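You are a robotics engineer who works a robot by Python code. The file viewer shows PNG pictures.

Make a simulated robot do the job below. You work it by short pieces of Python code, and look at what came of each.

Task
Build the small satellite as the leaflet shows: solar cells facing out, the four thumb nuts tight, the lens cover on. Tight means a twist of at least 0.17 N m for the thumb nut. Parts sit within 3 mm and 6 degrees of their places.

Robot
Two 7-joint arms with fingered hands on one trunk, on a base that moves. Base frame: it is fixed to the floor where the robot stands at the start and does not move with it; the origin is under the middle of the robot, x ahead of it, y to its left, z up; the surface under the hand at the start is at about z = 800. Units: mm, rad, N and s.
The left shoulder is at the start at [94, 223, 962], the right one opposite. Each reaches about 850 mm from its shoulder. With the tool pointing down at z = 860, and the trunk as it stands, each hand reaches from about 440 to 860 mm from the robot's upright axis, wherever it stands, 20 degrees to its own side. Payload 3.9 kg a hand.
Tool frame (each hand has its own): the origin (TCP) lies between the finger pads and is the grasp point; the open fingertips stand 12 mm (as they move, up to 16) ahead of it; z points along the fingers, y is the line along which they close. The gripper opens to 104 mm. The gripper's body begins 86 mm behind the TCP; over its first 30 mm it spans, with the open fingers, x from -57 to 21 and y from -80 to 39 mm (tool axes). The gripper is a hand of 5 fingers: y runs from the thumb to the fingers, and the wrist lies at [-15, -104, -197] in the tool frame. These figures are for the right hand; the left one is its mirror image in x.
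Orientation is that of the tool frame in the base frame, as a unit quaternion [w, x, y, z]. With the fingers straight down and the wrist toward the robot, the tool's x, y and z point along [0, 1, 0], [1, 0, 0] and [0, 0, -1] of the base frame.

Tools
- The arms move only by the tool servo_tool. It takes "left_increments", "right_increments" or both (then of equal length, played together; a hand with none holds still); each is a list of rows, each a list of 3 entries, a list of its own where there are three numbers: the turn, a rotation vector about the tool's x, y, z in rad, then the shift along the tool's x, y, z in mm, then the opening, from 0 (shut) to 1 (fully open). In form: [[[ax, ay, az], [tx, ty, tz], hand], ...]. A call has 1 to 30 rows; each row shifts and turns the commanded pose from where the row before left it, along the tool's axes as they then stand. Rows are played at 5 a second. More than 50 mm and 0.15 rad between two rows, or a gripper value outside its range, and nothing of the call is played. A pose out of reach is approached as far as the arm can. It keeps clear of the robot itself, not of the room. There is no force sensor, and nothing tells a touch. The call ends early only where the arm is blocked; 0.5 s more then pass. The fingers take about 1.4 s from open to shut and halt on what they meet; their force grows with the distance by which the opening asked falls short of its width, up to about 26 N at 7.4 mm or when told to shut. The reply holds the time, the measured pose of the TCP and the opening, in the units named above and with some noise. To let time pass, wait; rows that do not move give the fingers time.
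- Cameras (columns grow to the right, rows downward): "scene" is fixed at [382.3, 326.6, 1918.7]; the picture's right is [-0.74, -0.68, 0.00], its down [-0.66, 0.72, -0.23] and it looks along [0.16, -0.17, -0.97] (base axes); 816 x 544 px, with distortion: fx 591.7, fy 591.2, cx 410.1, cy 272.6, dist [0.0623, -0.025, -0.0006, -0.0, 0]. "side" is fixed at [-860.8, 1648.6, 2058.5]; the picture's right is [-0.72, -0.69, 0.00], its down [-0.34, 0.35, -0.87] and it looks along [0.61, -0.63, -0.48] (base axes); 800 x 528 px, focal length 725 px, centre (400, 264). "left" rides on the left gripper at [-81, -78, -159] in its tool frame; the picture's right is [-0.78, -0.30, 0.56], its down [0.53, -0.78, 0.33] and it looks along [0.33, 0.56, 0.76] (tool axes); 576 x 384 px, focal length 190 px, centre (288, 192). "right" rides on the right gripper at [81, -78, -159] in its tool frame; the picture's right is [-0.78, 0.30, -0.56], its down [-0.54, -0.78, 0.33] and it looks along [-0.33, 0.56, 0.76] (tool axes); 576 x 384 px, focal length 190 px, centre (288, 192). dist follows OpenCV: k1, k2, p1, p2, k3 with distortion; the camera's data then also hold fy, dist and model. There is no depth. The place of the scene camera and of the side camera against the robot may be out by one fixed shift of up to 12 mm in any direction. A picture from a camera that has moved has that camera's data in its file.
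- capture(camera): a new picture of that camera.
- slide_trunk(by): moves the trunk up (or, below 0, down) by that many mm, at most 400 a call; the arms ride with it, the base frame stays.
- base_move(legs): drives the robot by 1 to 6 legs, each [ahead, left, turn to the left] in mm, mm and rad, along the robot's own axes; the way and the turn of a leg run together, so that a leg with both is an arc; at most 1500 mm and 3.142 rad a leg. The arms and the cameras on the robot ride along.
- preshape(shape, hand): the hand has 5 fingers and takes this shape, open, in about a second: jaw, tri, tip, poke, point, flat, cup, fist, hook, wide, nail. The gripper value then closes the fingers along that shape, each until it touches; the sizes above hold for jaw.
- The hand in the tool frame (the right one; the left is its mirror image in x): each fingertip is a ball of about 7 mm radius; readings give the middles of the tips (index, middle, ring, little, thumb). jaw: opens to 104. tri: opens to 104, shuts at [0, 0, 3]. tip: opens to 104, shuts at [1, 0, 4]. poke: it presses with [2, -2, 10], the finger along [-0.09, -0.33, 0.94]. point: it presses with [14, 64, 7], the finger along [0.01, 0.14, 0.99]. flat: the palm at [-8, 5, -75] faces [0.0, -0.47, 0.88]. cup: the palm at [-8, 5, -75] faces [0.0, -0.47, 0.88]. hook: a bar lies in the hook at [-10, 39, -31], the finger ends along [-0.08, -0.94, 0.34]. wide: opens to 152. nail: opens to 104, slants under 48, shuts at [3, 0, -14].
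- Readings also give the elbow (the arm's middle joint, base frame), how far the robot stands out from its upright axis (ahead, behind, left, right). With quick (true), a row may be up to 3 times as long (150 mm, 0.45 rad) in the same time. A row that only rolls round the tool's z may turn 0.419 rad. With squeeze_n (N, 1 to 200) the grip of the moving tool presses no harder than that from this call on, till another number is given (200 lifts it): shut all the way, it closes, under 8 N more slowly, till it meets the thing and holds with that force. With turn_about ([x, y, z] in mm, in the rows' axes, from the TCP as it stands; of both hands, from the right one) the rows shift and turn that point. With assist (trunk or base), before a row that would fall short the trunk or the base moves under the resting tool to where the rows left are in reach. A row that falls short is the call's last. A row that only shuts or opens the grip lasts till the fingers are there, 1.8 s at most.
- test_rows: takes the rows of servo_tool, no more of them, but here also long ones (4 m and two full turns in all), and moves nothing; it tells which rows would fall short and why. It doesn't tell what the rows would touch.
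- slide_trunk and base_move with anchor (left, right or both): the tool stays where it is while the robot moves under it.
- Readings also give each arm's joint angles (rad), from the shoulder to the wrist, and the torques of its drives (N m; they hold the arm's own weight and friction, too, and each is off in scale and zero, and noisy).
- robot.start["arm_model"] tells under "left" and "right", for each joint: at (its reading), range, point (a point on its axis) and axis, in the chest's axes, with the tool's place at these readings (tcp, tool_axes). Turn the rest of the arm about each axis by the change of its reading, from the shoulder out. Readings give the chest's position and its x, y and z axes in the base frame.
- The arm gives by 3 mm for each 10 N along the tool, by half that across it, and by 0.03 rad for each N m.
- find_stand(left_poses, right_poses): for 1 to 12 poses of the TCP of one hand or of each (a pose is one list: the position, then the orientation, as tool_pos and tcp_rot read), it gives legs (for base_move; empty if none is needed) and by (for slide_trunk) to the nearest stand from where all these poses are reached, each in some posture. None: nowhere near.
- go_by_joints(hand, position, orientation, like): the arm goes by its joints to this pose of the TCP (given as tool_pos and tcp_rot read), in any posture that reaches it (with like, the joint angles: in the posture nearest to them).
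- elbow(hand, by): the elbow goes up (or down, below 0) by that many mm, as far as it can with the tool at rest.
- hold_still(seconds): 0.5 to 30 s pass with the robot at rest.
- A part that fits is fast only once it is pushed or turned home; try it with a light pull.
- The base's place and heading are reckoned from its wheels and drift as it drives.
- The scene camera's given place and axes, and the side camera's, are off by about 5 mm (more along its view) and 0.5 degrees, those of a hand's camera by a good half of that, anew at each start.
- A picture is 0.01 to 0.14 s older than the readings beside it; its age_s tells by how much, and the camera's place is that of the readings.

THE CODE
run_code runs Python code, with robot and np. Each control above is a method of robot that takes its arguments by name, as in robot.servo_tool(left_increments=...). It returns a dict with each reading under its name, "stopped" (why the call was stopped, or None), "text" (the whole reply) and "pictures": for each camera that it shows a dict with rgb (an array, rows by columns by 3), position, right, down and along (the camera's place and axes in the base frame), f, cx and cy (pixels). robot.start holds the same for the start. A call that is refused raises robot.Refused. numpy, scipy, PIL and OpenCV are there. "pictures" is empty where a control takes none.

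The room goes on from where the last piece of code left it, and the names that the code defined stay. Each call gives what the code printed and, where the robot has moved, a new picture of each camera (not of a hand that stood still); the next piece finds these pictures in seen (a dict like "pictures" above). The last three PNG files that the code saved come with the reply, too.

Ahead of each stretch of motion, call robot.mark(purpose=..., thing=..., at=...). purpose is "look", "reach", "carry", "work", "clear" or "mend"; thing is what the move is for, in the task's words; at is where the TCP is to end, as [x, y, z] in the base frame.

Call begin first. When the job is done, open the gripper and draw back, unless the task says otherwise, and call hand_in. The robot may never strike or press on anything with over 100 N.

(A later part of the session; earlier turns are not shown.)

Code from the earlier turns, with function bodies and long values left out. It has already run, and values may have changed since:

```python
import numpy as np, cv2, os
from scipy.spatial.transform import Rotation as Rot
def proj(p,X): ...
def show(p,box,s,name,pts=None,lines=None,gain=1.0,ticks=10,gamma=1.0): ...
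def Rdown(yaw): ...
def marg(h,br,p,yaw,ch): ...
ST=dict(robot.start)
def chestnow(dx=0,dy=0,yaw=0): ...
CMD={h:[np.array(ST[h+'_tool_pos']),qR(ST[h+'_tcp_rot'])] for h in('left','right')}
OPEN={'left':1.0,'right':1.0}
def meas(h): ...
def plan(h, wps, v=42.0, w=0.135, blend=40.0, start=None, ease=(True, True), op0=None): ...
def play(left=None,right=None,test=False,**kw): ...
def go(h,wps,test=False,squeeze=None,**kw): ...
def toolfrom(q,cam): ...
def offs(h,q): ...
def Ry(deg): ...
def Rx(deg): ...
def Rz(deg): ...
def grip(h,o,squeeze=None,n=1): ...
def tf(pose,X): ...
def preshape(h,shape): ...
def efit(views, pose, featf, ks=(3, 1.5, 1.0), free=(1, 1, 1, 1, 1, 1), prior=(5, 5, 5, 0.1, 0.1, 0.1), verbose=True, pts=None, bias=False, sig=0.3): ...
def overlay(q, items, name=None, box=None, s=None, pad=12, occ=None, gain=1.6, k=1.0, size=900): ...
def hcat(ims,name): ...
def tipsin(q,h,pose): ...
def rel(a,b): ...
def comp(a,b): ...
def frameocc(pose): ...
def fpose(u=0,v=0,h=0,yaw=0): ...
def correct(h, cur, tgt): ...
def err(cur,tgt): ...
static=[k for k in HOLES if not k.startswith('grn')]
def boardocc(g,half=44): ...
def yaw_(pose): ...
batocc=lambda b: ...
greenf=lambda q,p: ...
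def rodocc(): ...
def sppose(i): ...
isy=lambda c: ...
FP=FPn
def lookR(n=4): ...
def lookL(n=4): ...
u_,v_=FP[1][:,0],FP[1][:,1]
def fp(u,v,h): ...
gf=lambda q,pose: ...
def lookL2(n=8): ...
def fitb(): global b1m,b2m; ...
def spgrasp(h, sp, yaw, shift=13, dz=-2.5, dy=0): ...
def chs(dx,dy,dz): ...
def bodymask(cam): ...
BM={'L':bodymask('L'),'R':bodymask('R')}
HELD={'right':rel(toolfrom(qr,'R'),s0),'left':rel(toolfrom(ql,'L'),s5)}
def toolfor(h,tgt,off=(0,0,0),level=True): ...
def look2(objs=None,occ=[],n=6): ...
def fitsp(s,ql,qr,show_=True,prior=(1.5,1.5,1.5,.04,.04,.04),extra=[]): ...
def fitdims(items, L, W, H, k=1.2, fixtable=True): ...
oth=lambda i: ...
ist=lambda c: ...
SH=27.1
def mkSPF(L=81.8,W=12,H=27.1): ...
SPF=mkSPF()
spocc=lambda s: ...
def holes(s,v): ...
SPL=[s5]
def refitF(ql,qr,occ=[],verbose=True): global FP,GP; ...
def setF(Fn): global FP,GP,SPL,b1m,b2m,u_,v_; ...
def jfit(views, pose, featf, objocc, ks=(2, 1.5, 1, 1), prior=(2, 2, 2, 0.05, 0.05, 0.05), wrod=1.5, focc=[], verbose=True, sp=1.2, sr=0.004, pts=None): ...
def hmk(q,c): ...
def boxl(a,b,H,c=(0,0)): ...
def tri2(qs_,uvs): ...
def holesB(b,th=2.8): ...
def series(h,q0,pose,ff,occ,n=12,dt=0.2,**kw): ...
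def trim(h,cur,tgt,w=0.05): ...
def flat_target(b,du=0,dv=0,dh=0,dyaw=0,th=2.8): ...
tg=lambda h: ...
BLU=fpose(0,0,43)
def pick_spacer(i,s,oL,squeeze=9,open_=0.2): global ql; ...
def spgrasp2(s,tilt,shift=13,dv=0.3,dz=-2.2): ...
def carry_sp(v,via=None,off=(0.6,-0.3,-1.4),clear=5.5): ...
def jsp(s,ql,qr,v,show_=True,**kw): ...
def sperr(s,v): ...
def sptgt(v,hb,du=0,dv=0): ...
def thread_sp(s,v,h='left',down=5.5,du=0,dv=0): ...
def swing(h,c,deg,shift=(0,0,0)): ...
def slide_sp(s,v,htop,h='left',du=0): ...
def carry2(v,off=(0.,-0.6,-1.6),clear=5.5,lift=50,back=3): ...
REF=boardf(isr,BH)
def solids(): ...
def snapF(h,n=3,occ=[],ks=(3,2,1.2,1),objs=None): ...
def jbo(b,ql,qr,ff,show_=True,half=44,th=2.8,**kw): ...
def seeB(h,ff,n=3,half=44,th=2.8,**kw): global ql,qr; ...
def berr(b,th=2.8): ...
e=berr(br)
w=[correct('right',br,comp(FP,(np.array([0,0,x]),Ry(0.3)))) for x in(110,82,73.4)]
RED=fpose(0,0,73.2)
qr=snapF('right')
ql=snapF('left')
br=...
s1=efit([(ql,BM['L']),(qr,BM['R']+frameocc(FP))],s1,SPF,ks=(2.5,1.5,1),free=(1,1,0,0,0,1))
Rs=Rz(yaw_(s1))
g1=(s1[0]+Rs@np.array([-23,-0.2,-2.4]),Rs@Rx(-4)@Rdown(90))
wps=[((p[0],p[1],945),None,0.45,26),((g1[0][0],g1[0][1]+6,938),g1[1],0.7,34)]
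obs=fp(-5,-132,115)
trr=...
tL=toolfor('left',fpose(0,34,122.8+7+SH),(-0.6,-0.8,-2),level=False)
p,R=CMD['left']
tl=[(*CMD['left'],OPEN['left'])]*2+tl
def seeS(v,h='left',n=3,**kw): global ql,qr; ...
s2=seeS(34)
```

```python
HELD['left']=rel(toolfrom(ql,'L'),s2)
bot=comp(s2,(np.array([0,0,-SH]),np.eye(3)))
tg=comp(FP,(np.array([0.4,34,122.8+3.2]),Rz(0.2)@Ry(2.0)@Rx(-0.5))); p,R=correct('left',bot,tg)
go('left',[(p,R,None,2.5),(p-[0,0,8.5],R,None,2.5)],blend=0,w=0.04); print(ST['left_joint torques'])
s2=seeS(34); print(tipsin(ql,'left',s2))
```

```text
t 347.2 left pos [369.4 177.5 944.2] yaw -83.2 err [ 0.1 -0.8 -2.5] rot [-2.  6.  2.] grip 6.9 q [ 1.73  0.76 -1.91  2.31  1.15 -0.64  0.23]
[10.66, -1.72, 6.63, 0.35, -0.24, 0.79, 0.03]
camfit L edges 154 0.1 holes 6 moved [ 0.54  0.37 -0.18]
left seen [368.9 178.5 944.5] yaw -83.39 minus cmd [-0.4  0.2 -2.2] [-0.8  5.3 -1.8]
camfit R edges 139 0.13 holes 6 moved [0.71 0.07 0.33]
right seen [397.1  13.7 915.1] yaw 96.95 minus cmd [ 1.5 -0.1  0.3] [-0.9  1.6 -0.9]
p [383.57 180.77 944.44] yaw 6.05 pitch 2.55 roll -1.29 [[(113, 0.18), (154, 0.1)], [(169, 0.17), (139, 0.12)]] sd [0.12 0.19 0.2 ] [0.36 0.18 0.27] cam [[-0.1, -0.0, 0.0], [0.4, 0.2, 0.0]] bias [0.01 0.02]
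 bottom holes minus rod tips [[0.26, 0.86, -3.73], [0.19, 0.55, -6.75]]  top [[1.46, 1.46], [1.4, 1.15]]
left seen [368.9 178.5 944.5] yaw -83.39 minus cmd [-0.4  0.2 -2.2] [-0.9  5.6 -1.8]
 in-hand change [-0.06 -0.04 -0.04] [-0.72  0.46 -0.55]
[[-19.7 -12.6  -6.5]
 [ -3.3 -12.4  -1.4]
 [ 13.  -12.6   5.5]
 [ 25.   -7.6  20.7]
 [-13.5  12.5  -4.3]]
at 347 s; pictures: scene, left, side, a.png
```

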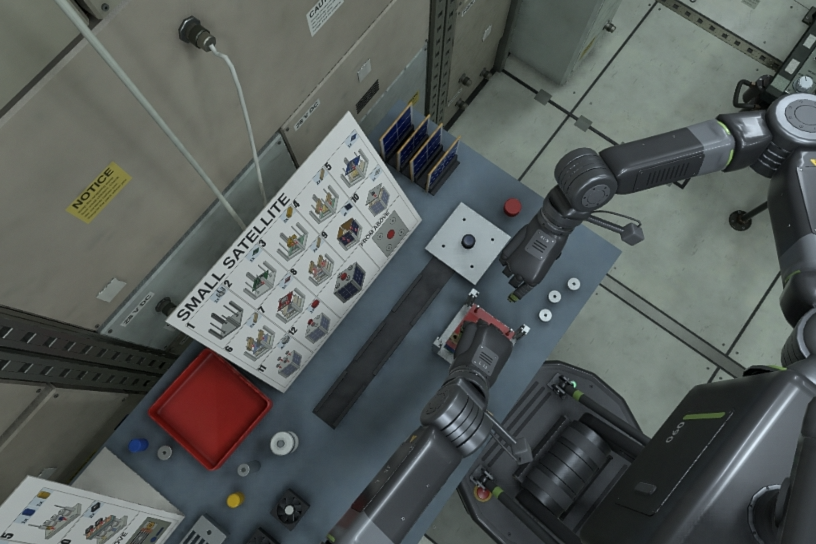

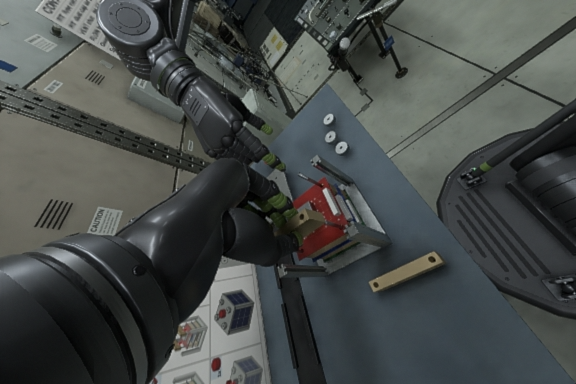

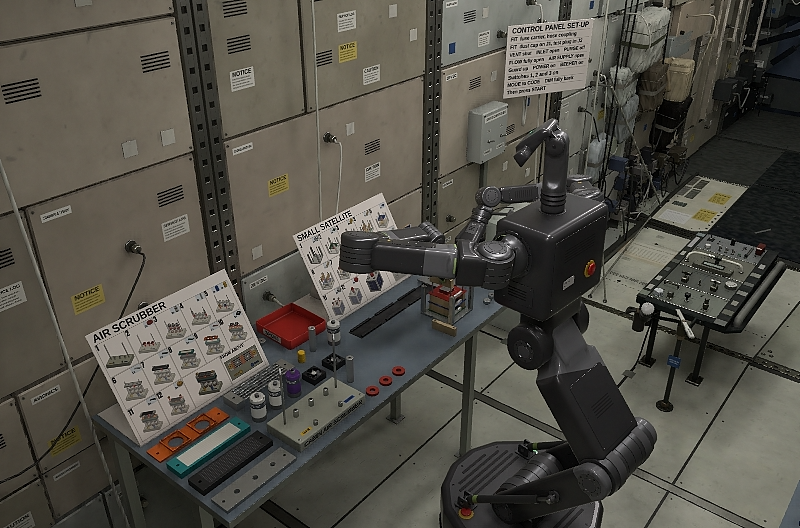

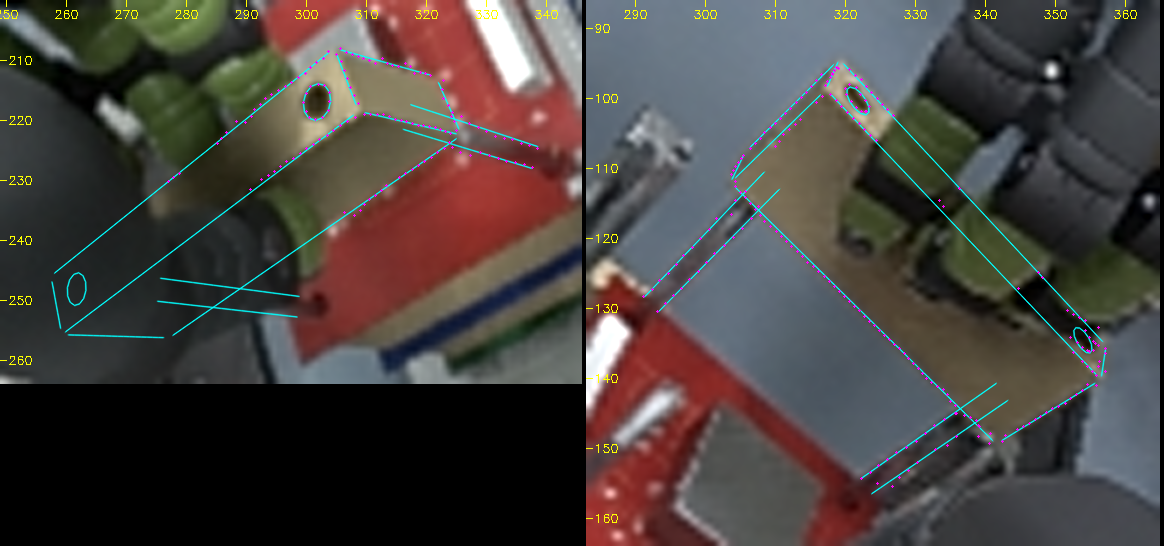

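```python
slide_sp(s2,34,100.3+2,du=0.3)
robot.mark(purpose='clear',thing='spacer',at=[340.,385.,915.])
grip('left',0.19,200)
SPL.append(fpose(0,34,100.3))
preshape('right','jaw')
g1=(s1[0]+Rs@np.array([-22,-0.2,-3.2]),Rs@Rx(-4)@Rdown(90))
p,R=CMD['left']
tl=plan('left',[((p[0],p[1],945),None,None,24),((350,300,942),Rdown(-88),None),((345,385,915),Rdown(-90),None)],blend=[10,25])
p,R=CMD['right']; oR=np.array([1.4,0.3,0.4])
trr=plan('right',[((p[0]-4,p[1]+8,946),None,0.8,24),((330,170,946),g1[1],0.25,34),(g1[0]-oR+[0,3,108],g1[1],0.2,30),(g1[0]-oR+[0,2,45],g1[1],0.2,22)],blend=[14,25,12])
trr=[(*CMD['right'],1.0)]*2+trr
for a,b in zip(tl+[tl[-1]]*9,trr): print(rel(FP,a[:2])[0].round(0),rel(FP,b[:2])[0].round(0),round(b[2],2))
play(left=tl,right=trr,test=True)
```

```text
t 348.8 left pos [367.4 175.7 900.7] yaw -83.4 err [-0.9 -1.1 -3. ] rot [-0.  4. -4.] grip 6.9 q [ 1.59  0.73 -1.92  2.29  0.9  -0.68  0.31]
[10.76, -0.28, 6.01, 0.9, -0.33, 0.86, -0.05]
t 350.2 left pos [367.6 175.8 901. ] yaw -83.4 err [-0.7 -1.  -2.7] rot [-0.  3. -4.] grip 21.1 q [ 1.6   0.73 -1.92  2.29  0.9  -0.68  0.31]
[[-5.2, 17.2, 3.9], [11.6, 17.1, 3.1], [27.8, 17.0, -0.2], [43.0, 18.8, -11.9], [0.8, -18.1, 2.9]]
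jaw 97.4 [[5.5, 59.5, 2.9], [-11.6, 55.8, 4.0], [-26.3, 52.5, 1.2], [-42.8, 47.7, -15.5], [-0.1, -59.6, 2.2]]
[-14.  33. 111.] [  -5. -132.  115.] 1.0
[-14.  33. 131.] [  -5. -132.  115.] 1.0
[-15.  50. 145.] [  -6. -130.  122.] 0.95
[-16.  88. 144.] [  -8. -124.  140.] 0.83
[-18. 125. 143.] [-16. -96. 146.] 0.7
[-18. 162. 140.] [-25. -64. 146.] 0.59
[-17. 198. 129.] [-35. -32. 146.] 0.47
[-15. 231. 119.] [-44.   0. 146.] 0.36
[-14. 243. 115.] [-54.  32. 145.] 0.25
[-14. 243. 115.] [-64.  60. 140.] 0.23
[-14. 243. 115.] [-75.  87. 134.] 0.21
[-14. 243. 115.] [-80. 100. 117.] 0.2
[-14. 243. 115.] [-80.  99.  95.] 0.2
[-14. 243. 115.] [-80.  99.  75.] 0.2
[-14. 243. 115.] [-80.  99.  68.] 0.2
15 rows; every row is in reach
left fingertips at the last pose, as now bent (base frame): [[339.0, 367.0, 909.0], [356.0, 367.0, 909.0], [373.0, 367.0, 913.0], [388.0, 365.0, 925.0], [345.0, 402.0, 910.0]]
right fingertips at the last pose, as now bent (base frame): [[282.0, 292.0, 860.0], [299.0, 292.0, 859.0], [315.0, 295.0, 863.0], [331.0, 293.0, 881.0], [304.0, 177.0, 869.0]]
at 351 s; pictures: scene, right, left, side
```

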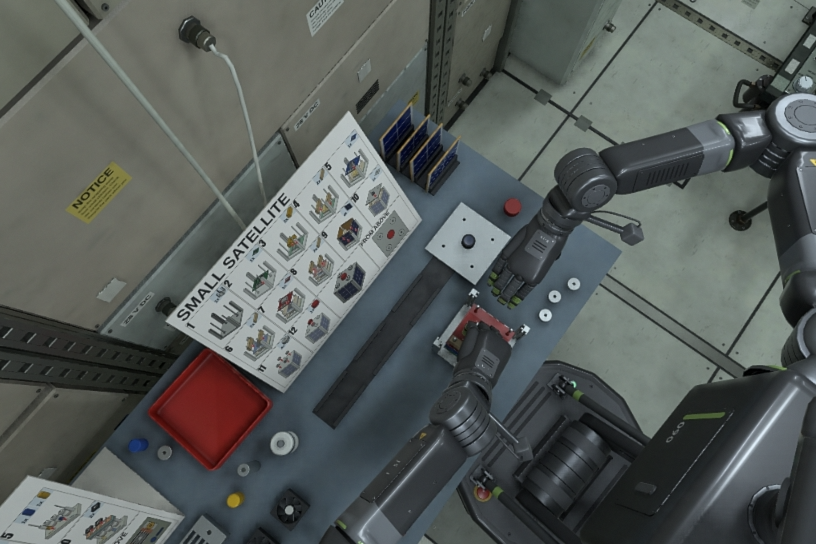

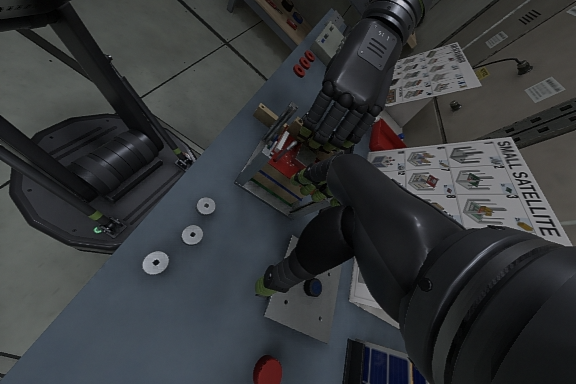

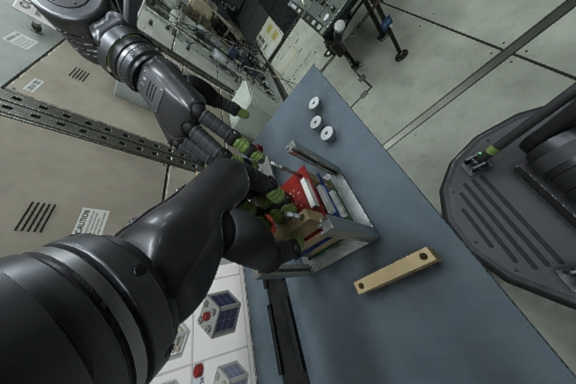

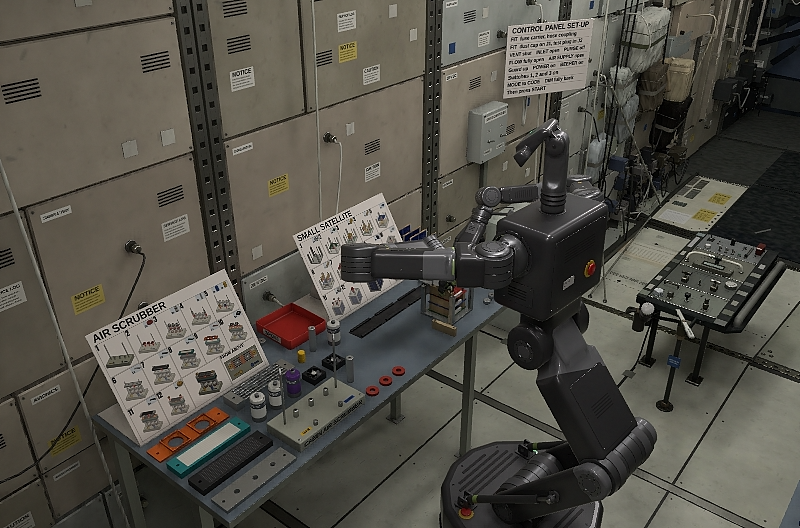

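```python
robot.mark(purpose='reach',thing='spacer',at=[float(x) for x in g1[0]])
play(left=tl,right=trr)
qr=snapF('right'); ql=snapF('left')
s1=efit([(ql,BM['L']),(qr,BM['R']+frameocc(FP))],s1,SPF,ks=(2.5,1.5,1),free=(1,1,0,0,0,1)); print(tipsin(qr,'right',s1))
s2=efit([(ql,BM['L']+frameocc(FP))],fpose(0,34,100.3),SPF,ks=(2.5,1.5,1),prior=(.3,.3,3,.01,.01,.01)); err(s2,fpose(0,34,100.3))
c=proj(ql,fp(-60,70,100))[0]
hcat([show(ql,np.r_[c-[70,75],c+[70,75]].astype(int),5,None,gain=1.8),overlay(qr,[(s1,SPF(qr,s1))],None,k=1,pad=50,size=700)],'a.png')
```

```text
t 355.4 left pos [344.4 385.  911.1] yaw -90.1 err [-0.6  0.  -3.9] rot [ 0. -2. -2.] grip 21.2 q [ 1.74  1.36 -2.01  2.17  1.98 -0.89 -1.02]
t 355.4 right pos [296.2 234.9 867.8] yaw 98.0 err [ 0.5 -0.   0.1] rot [-2. -1. -1.] grip 18.8 q [ 1.22  0.31 -1.6   2.05  1.17 -1.04  0.02]
camfit R edges 53 0.08 holes 0 moved [ 0.57 -0.9  -0.09]
right seen [298.1 234.8 867.6] yaw 98.04 minus cmd [ 2.4 -0.2 -0.1] [-1.2 -2.3 -0.2]
camfit L edges 54 0.12 holes 0 moved [ 1.62  1.12 -0.75]
left seen [347.7 386.6 911.8] yaw -89.99 minus cmd [ 2.7  1.6 -3.2] [ 0.8 -4.3  0.2]
p [322.82 236.74 826.28] yaw 7.50 pitch 0.00 roll 0.00 n,med [(174, 0.15), (47, 0.11)] sd [0.09 0.09 0.  ] [0.   0.   0.17] 
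[[-31.2  18.2  36.3]
 [-13.9  19.6  35.3]
 [  2.2  19.1  39.2]
 [ 17.5  22.6  52.5]
 [-24.5 -17.   39.4]]
p [382.46 179.46 901.04] yaw 6.63 pitch -0.01 roll -0.08 n,med [(71, 0.26)] sd [0.27 0.29 0.32] [0.52 0.5  0.54] 
  error u,v,h [0.18 0.13 0.92] rot deg [-0.08 -0.01  0.32]
at 355 s; pictures: scene, right, left, side, a.png
```

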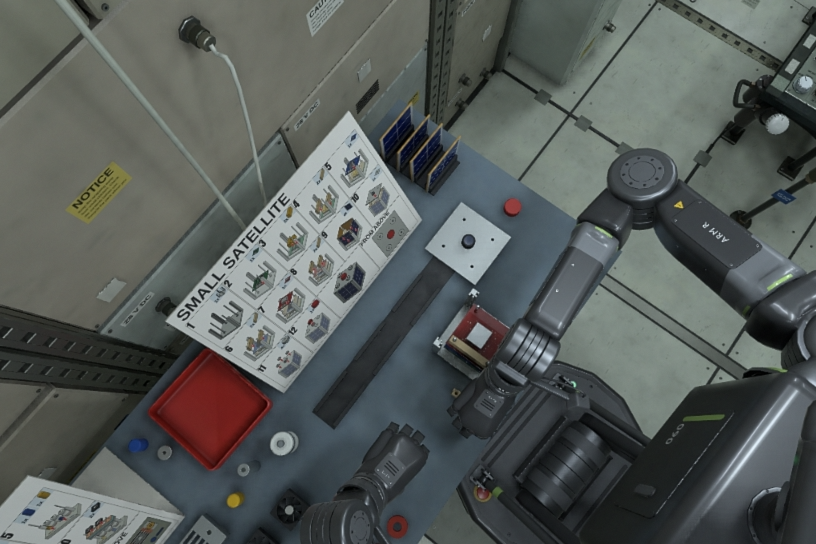

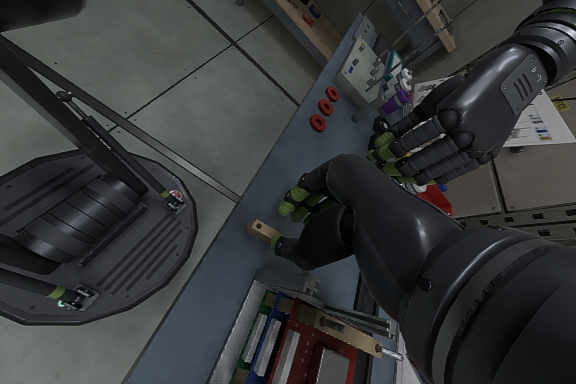

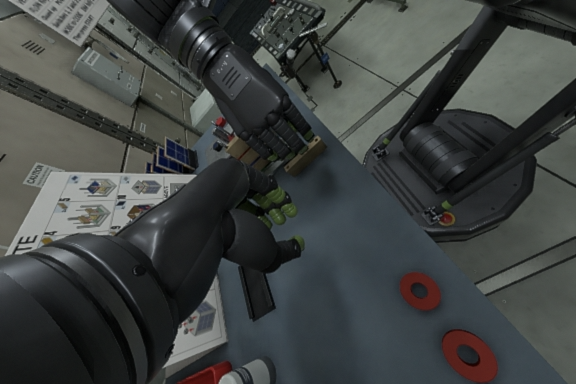

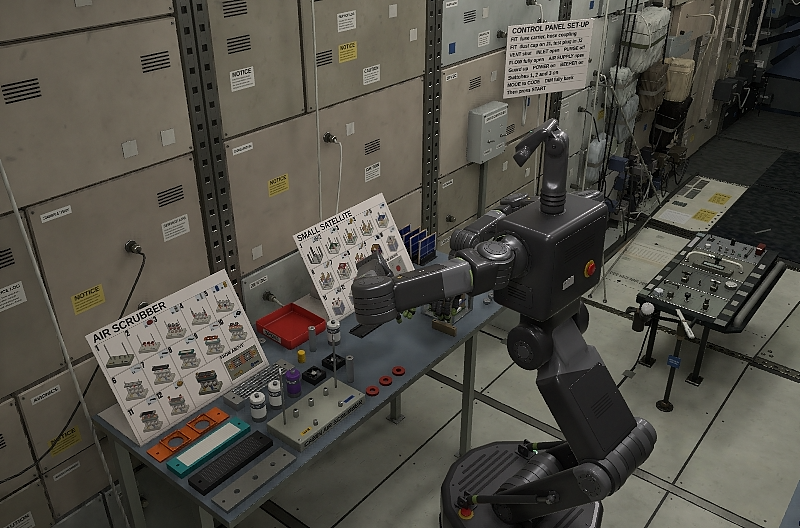

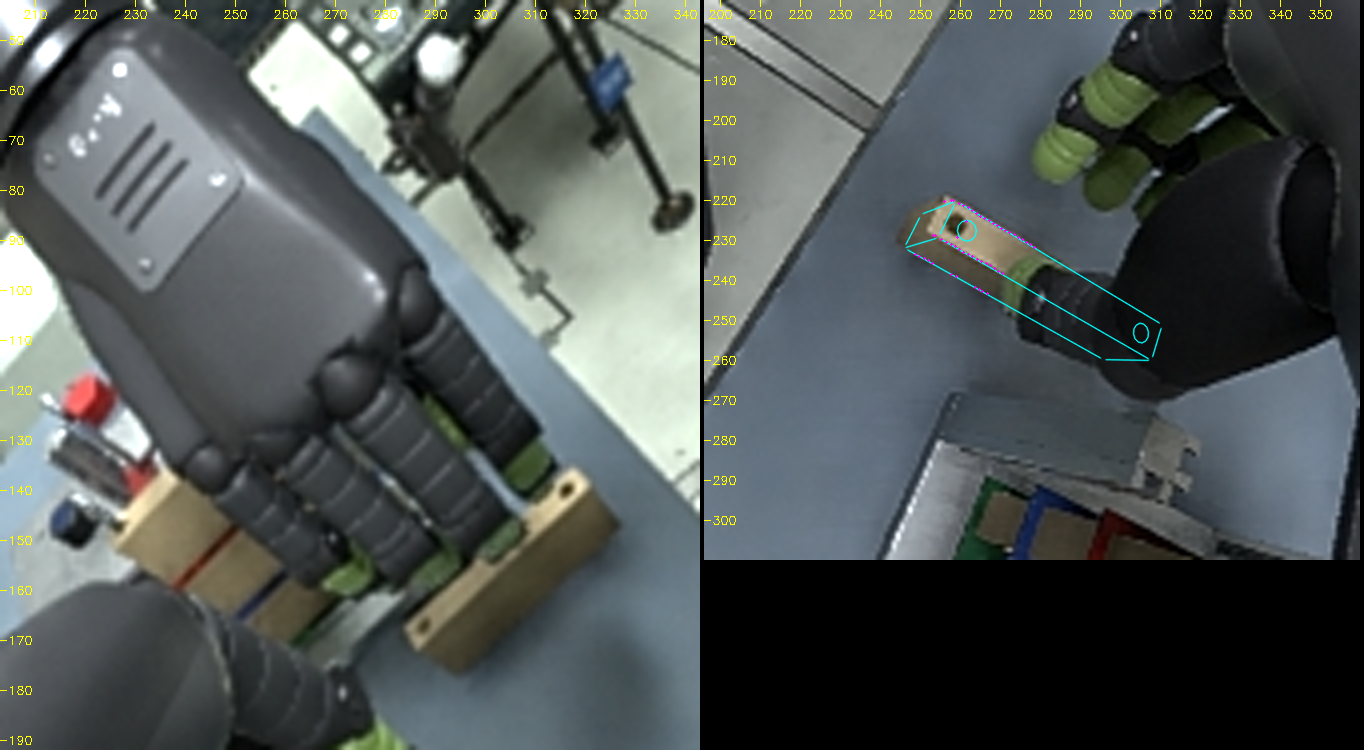

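```python
s1=efit([(qr,BM['R']+frameocc(FP))],(np.array([318.84,236.53,826.28]),Rz(8.07)),SPF,ks=(2,1.5,1),free=(1,1,0,0,0,1),prior=(2,2,1,.1,.1,.01)); print(tipsin(qr,'right',s1))
for n in('sp1a','sp1b'): static.remove(n)
p,R=CMD['right']
go('right',[(p+[0,-0.5,-24],R,None,10)]); print(ST['right_joint torques'])
qr=snapF('right')
T=toolfrom(qr,'R'); print('post corner in tool',[((fp(a,b,100)-T[0])@T[1]).round(1).tolist() for a,b in((-60,60),(-60,45.5),(-45.5,60))])
c=proj(qr,fp(-60,60,100))[0]
show(qr,np.r_[c-[70,60],c+[60,50]].astype(int),7,'a.png',gain=3,lines=[proj(qr,np.array([fp(-60,60,0),fp(-60,60,100),fp(-60,60,120)]))]);
```

```text
p [319.   236.58 826.28] yaw 8.13 pitch 0.00 roll 0.00 n,med [(78, 0.1)] sd [0.14 0.2  0.  ] [0.   0.   0.39] 
[[-27.2  18.2  36.3]
 [ -9.9  19.4  35.3]
 [  6.2  18.7  39.2]
 [ 21.6  22.1  52.5]
 [-20.9 -17.1  39.4]]
t 356.7 right pos [297.3 233.6 845. ] yaw 98.0 err [ 1.6 -0.8  1.3] rot [-2.  1. -1.] grip 18.8 q [ 1.18  0.31 -1.62  2.01  1.13 -1.   -0.  ]
[10.37, -0.57, 8.85, 3.64, -0.05, 0.47, 0.07]
camfit R edges 49 0.06 holes 0 moved [ 1.94  0.09 -0.09]
right seen [299.  234.9 844. ] yaw 98.08 minus cmd [3.3 0.4 0.3] [-0.4 -2.8  0.5]
post corner in tool [[-15.7, -42.7, -52.9], [-15.2, -57.2, -51.8], [-30.1, -43.1, -52.8]]
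at 357 s; pictures: scene, right, side, a.png
```

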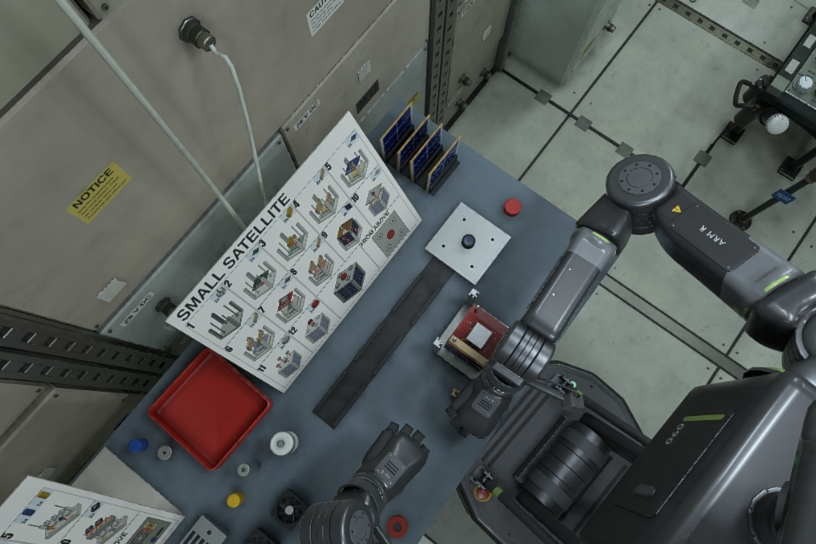

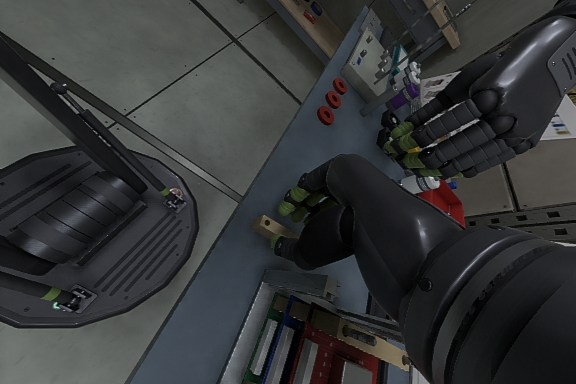

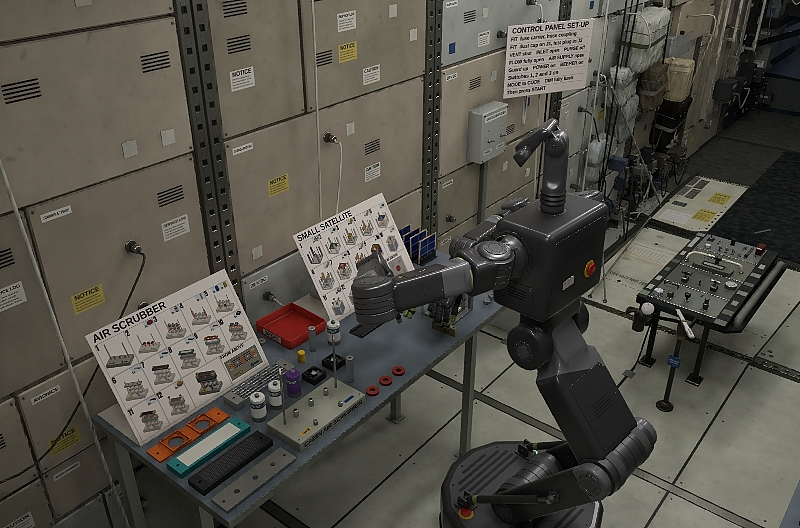

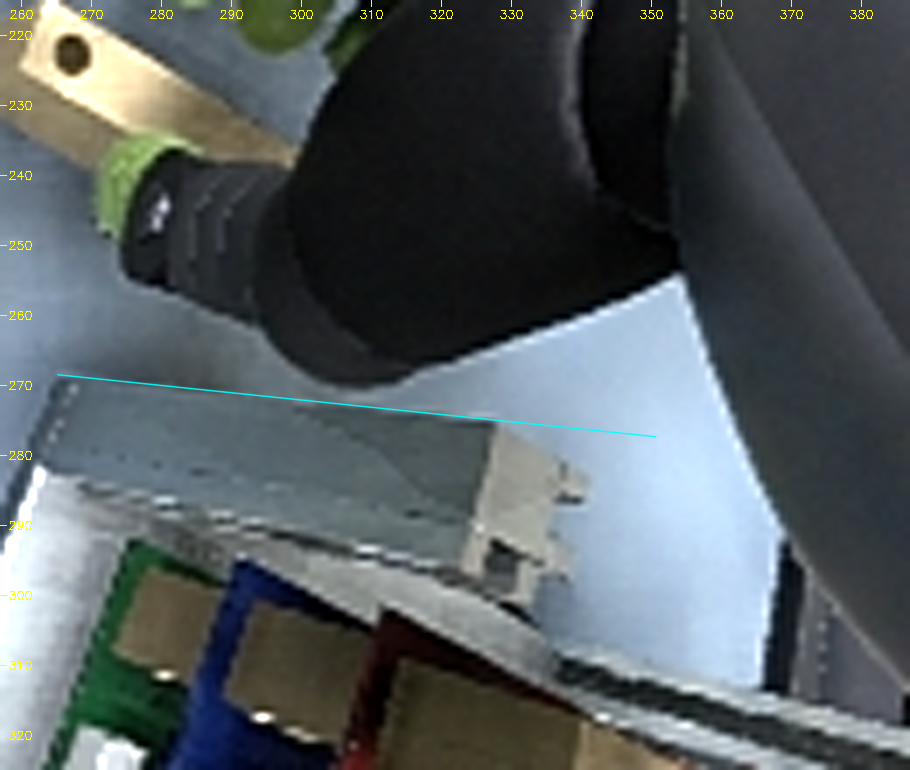

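```python
p,R=CMD['right']
go('right',[(p+[0,0,-19.8],R,None,9)]); print(ST['right_joint torques'])
qr=snapF('right'); s1=efit([(qr,BM['R'])],s1,SPF,ks=(2,1.5,1),free=(1,1,0,0,0,1),prior=(2,2,1,.1,.1,.01)); tp=tipsin(qr,'right',s1); print(tp)
if tp[4,2]<-3.5:
    grip('right',0.07,200)
    qr=snapF('right'); s1=efit([(qr,BM['R'])],(s1[0],Rz(yaw_(s1)-3)),SPF,ks=(4,3,2,1,1),prior=(2,2,.3,.05,.01,.1)); print(tipsin(qr,'right',s1))
    HELD['right']=rel(toolfrom(qr,'R'),s1)
overlay(qr,[(s1,SPF(qr,s1))],'a.png',k=1,pad=30,size=700);
```

```text
t 357.9 right pos [296.4 234.6 824.4] yaw 98.0 err [0.7 0.2 0.5] rot [-0. -1. -1.] grip 18.8 q [ 1.14  0.31 -1.65  1.98  1.09 -0.98 -0.02]
[9.84, -0.78, 8.22, 3.72, -0.07, 0.64, 0.0]
camfit R edges 49 0.06 holes 0 moved [ 1.61 -0.42 -0.01]
right seen [297.8 234.8 824.5] yaw 98.07 minus cmd [2.1 0.4 0.6] [-1.5 -2.4  0.1]
p [319.01 236.1  826.28] yaw 8.11 pitch 0.00 roll 0.00 n,med [(74, 0.1)] sd [0.1  0.17 0.  ] [0.   0.   0.32] 
[[-27.4  18.7  -6.8]
 [-10.1  19.9  -7.9]
 [  6.   19.3  -3.9]
 [ 21.3  22.7   9.3]
 [-21.1 -16.6  -3.7]]
t 358.9 right pos [296.5 234.3 824.2] yaw 98.0 err [ 0.8 -0.1  0.3] rot [-0. -1. -1.] grip 8.6 q [ 1.14  0.31 -1.65  1.98  1.09 -0.98 -0.02]
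[[5.4, 11.5, 5.6], [-11.0, 11.6, 2.8], [-27.7, 9.8, 0.3], [-43.3, 7.5, -12.3], [0.8, -12.5, 2.8]]
camfit R edges 49 0.05 holes 0 moved [ 1.69 -0.26 -0.22]
right seen [298.1 234.8 824. ] yaw 98.07 minus cmd [2.4 0.4 0.2] [-1.  -2.8  0.2]
p [318.81 236.79 826.26] yaw 2.52 pitch 0.13 roll -6.53 n,med [(91, 0.12)] sd [0.17 0.28 0.29] [0.56 0.44 0.51] 
[[-27.2  10.3  -7.6]
 [-10.9  11.9  -4.5]
 [  5.8  11.6  -1.8]
 [ 21.4  10.3  10.9]
 [-20.4 -13.2  -5.7]]
at 359 s; pictures: scene, right, side, a.png
```

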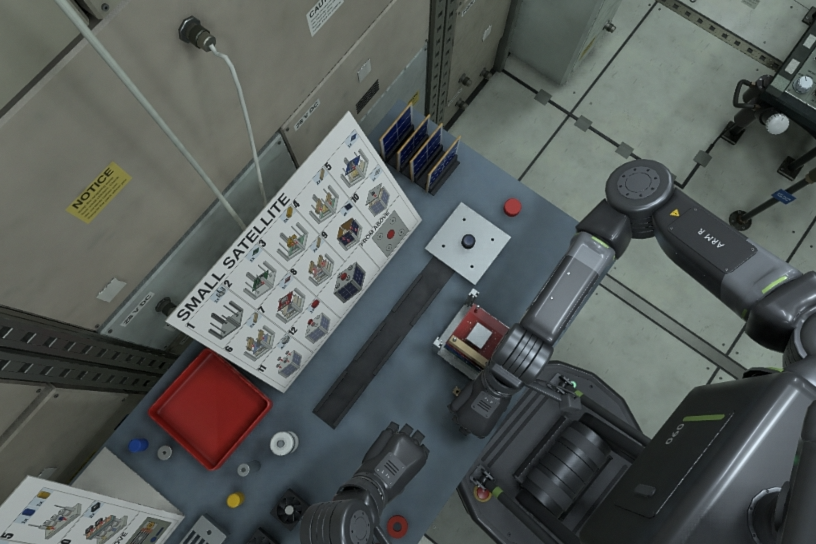

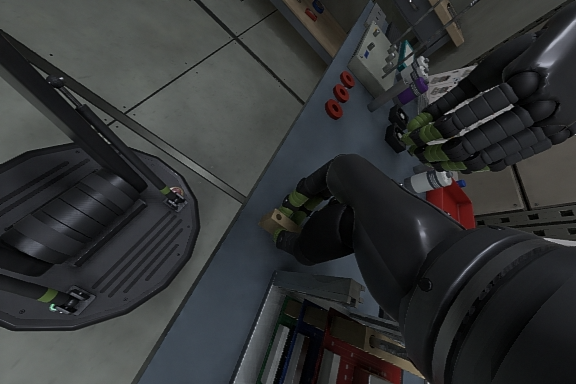

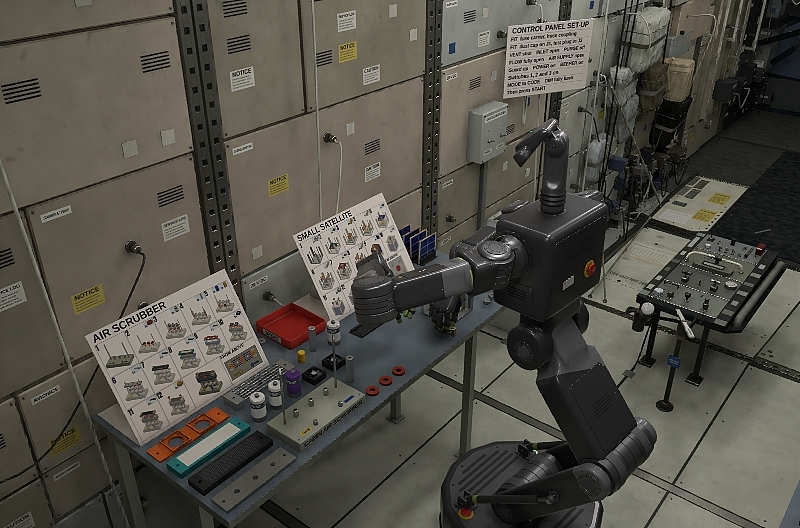

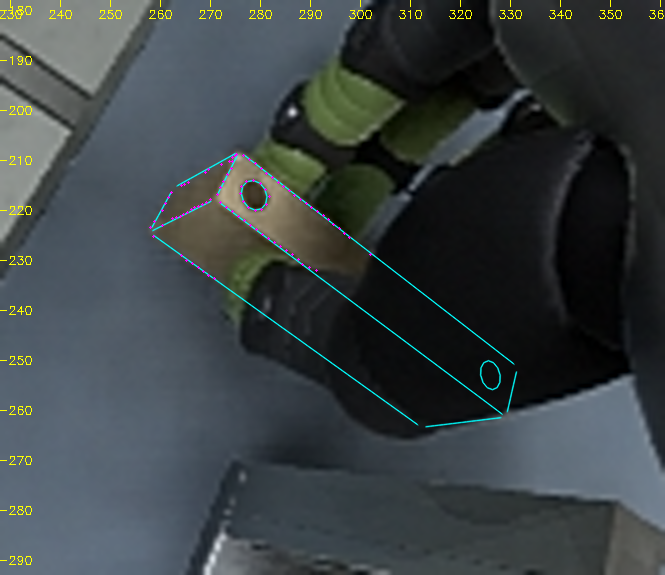

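```python
tR=toolfor('right',fpose(0,-34,122.8+7+SH),(1.6,0.3,0.3),level=False); p,R=CMD['right']
print(np.degrees(Rot.from_matrix(tR[1]@Rdown(96.3).T).as_rotvec()@FP[1]))
wps=[(p+[0,2,20],R,None,12),((p[0],p[1]+2,968),R,None,30),(tR[0]+[0,0,9],tR[1],None,32),(tR[0],tR[1],None,7)]
tr=plan('right',wps,blend=[5,14,5]); print([rel(FP,t[:2])[0].round(0).tolist() for t in tr])
robot.mark(purpose='carry',thing='spacer',at=[float(x) for x in fp(-21,-35,100)])
play(right=tr)
s1=seeS(-34,'right'); print(tipsin(qr,'right',s1))
```

```text
[ 2.45566395 -0.79890241  5.52311636]
[[-80.0, 99.0, 28.0], [-80.0, 100.0, 39.0], [-80.0, 100.0, 61.0], [-80.0, 100.0, 90.0], [-80.0, 100.0, 120.0], [-80.0, 100.0, 150.0], [-73.0, 84.0, 168.0], [-61.0, 55.0, 167.0], [-48.0, 26.0, 165.0], [-36.0, -3.0, 164.0], [-24.0, -32.0, 163.0], [-22.0, -35.0, 157.0], [-22.0, -35.0, 154.0]]
t 362.8 right pos [367.8 107.5 953.5] yaw 102.0 err [ 0.2 -0.8 -0.5] rot [-6.  5.  2.] grip 7.9 q [ 1.26  0.74 -1.3   2.08  1.69 -1.11 -0.54]
camfit L edges 109 0.17 holes 3 moved [-1.32 -1.48  0.17]
left seen [343.9 384.2 914.1] yaw -90.03 minus cmd [-1.1 -0.8 -0.9] [ 1.6 -2.2 -0.5]
camfit R edges 129 0.08 holes 5 moved [ 1.09 -0.38  0.72]
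right seen [368.9 108.5 954.7] yaw 101.89 minus cmd [1.3 0.1 0.7] [-2.9  4.4  1. ]
p [389.86 110.87 956.74] yaw 6.76 pitch -0.02 roll 1.79 [[(149, 0.15), (108, 0.19)], [(107, 0.08), (129, 0.07)]] sd [0.16 0.25 0.28] [0.39 0.19 0.3 ] cam [[-0.0, -0.2, -0.9], [-0.1, 0.1, -0.1]] bias [ 0.03 -0.05]
 bottom holes minus rod tips [[-0.0, -0.28, 7.03], [-0.01, 0.25, 7.05]]  top [[-0.01, -1.12], [-0.01, -0.6]]
right seen [368.8 108.4 954.7] yaw 101.89 minus cmd [1.3 0.1 0.7] [-2.4  4.4  1. ]
 in-hand change [ 0.35 -0.69 -0.27] [ 1.9  -0.28  0.39]
[[-28.   10.3  -6. ]
 [-10.9  12.   -5.8]
 [  5.4  10.9  -2. ]
 [ 21.2  11.2  10.7]
 [-19.1 -13.5  -5.1]]
at 363 s; pictures: scene, right, side, a.png
```

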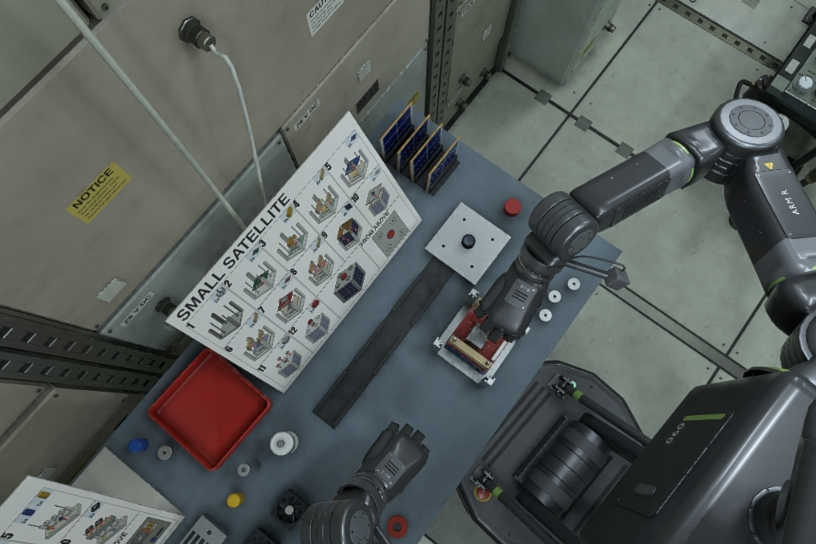

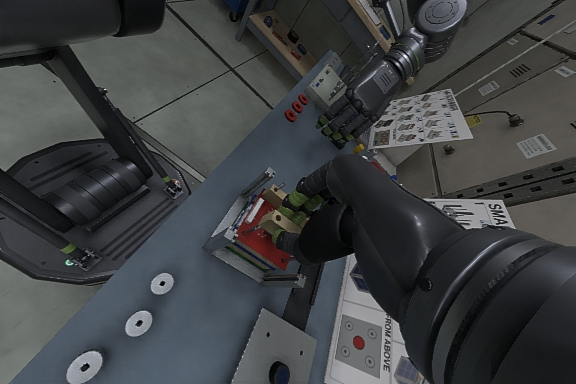

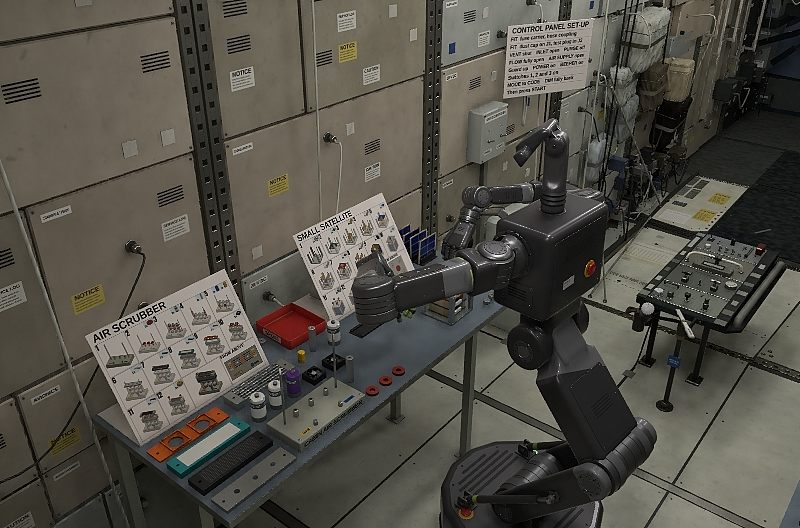

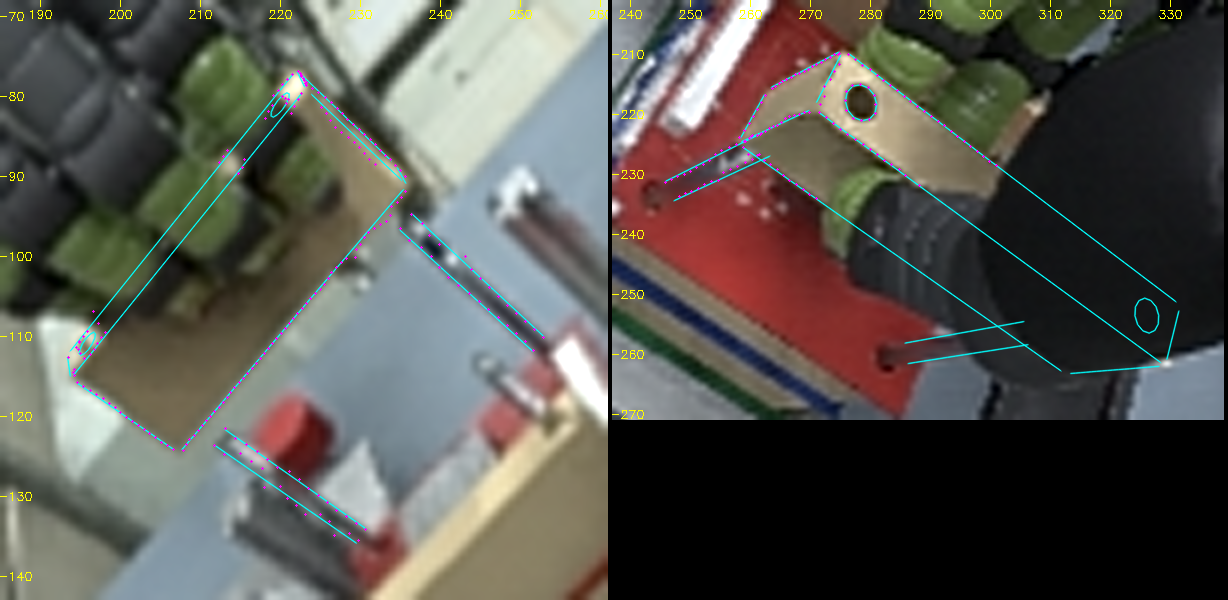

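```python
HELD['right']=rel(toolfrom(qr,'R'),s1)
bot=comp(s1,(np.array([0,0,-SH]),np.eye(3))); tg=comp(FP,(np.array([0,-34.1,122.8+3]),Rz(-0.1)@Rx(0.8))); p,R=correct('right',bot,tg)
go('right',[(p,R,None,3),(p-[0,0,7.5],R,None,2.5)],blend=0); print(ST['right_joint torques'])
s1=seeS(-34,'right')
```

```text
t 364.4 right pos [367.9 108.8 942.8] yaw 101.3 err [ 0.4 -0.1  0.3] rot [ 2. -2. -1.] grip 8.0 q [ 1.27  0.74 -1.34  2.09  1.66 -1.09 -0.53]
[10.43, 2.86, 9.1, 0.85, 0.02, 0.56, -0.02]
camfit L edges 107 0.17 holes 3 moved [-1.28 -1.68 -0.29]
left seen [343.6 384.  913.9] yaw -90.00 minus cmd [-1.4 -1.  -1.1] [ 0.9 -2.8 -0. ]
camfit R edges 133 0.07 holes 5 moved [1.   0.16 0.57]
right seen [368.1 109.  944.4] yaw 101.18 minus cmd [0.6 0.1 1.9] [ 3.5 -0.6 -2.1]
p [388.23 112.21 947.91] yaw 9.54 pitch -3.72 roll 2.32 [[(127, 0.14), (107, 0.16)], [(107, 0.08), (133, 0.08)]] sd [0.16 0.24 0.27] [0.51 0.2  0.3 ] cam [[-0.1, -0.1, -0.4], [-0.3, -0.2, 0.1]] bias [ 0.02 -0.02]
 bottom holes minus rod tips [[0.33, -0.06, -3.93], [0.08, 3.75, 0.47]]  top [[-1.36, -1.26], [-1.61, 2.56]]
right seen [368.  109.  944.2] yaw 101.18 minus cmd [0.4 0.1 1.7] [ 3.  -1.6 -2.1]
 in-hand change [-0.67  1.06  1.54] [ 1.38 -3.23  3.59]
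at 364 s; pictures: scene, right, side, a.png
```

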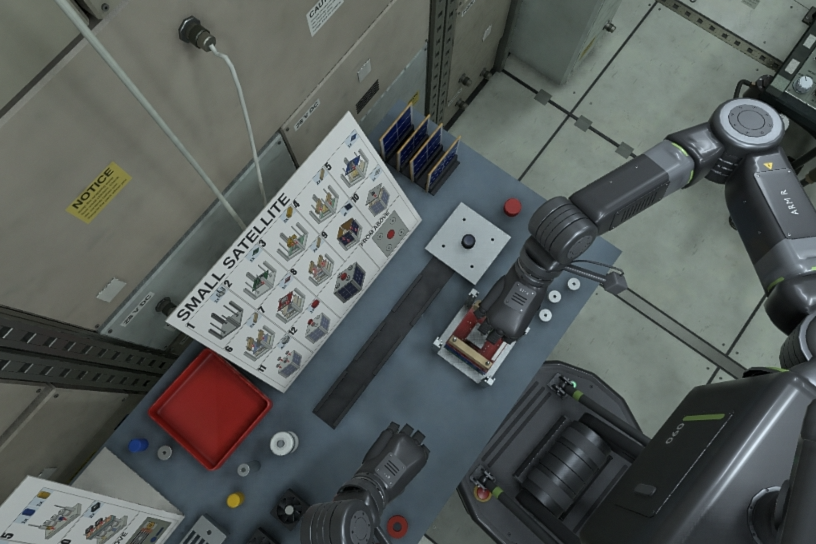

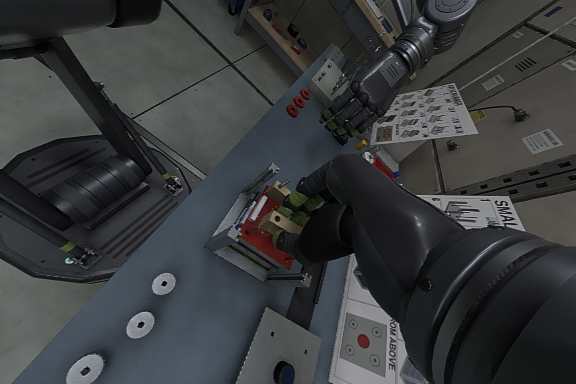

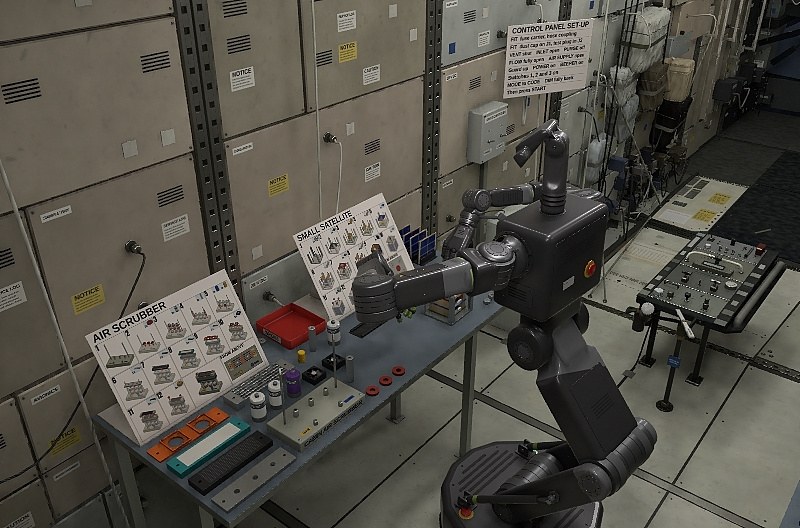

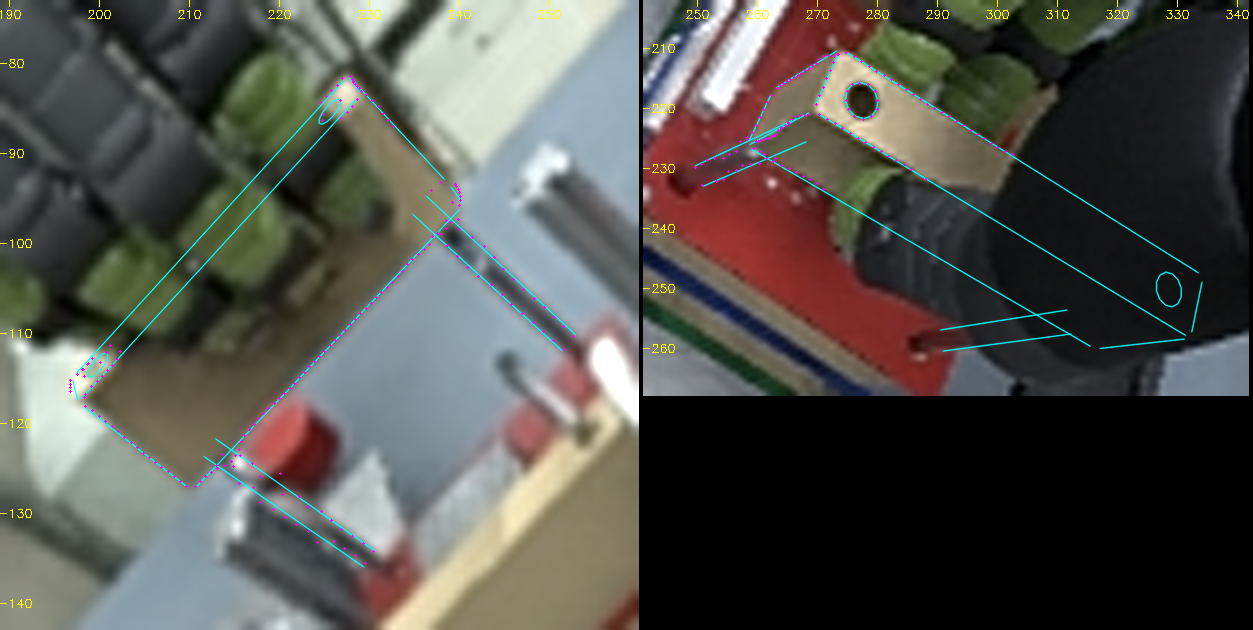

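```python
HELD['right']=rel(toolfrom(qr,'R'),s1)
p,R=swing('right',fp(-34,-34,120),-3.5)
go('right',[(p,R,None,1),(p-[0,0,1.0],R,None,1.5)],w=0.012,blend=0); print(ST['right_joint torques'])
s1=seeS(-34,'right')
```

```text
t 366.4 right pos [368.7 108.1 940.2] yaw 97.9 err [ 1.1 -0.1 -1.3] rot [-4. -2.  2.] grip 7.8 q [ 1.26  0.76 -1.34  2.11  1.62 -1.06 -0.45]
[10.42, 2.13, 8.83, 1.87, 0.34, 0.56, -0.02]
camfit L edges 108 0.17 holes 3 moved [-1.3  -1.6   0.21]
left seen [343.9 384.2 914.2] yaw -90.01 minus cmd [-1.1 -0.8 -0.8] [ 1.6 -2.5 -0.3]
camfit R edges 135 0.07 holes 5 moved [ 0.95 -0.08  0.36]
right seen [368.7 107.7 941.8] yaw 97.94 minus cmd [ 1.1 -0.5  0.3] [-0.4 -1.   2.5]
p [389.35 109.66 943.9 ] yaw 6.36 pitch 0.55 roll 2.44 [[(148, 0.18), (108, 0.17)], [(110, 0.11), (134, 0.08)]] sd [0.16 0.23 0.27] [0.38 0.21 0.3 ] cam [[0.2, -0.3, -1.1], [-0.1, -0.1, 0.1]] bias [ 0.04 -0.06]
 bottom holes minus rod tips [[-0.9, -0.89, -5.46], [-0.91, -0.83, -6.11]]  top [[-0.64, -2.04], [-0.65, -1.98]]
right seen [368.7 107.7 941.8] yaw 97.94 minus cmd [ 1.1 -0.5  0.2] [-0.5 -1.3  2.5]
 in-hand change [ 0.2  -0.19 -1.54] [ 0.31  4.21 -0.12]
at 366 s; pictures: scene, right, side, a.png
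```

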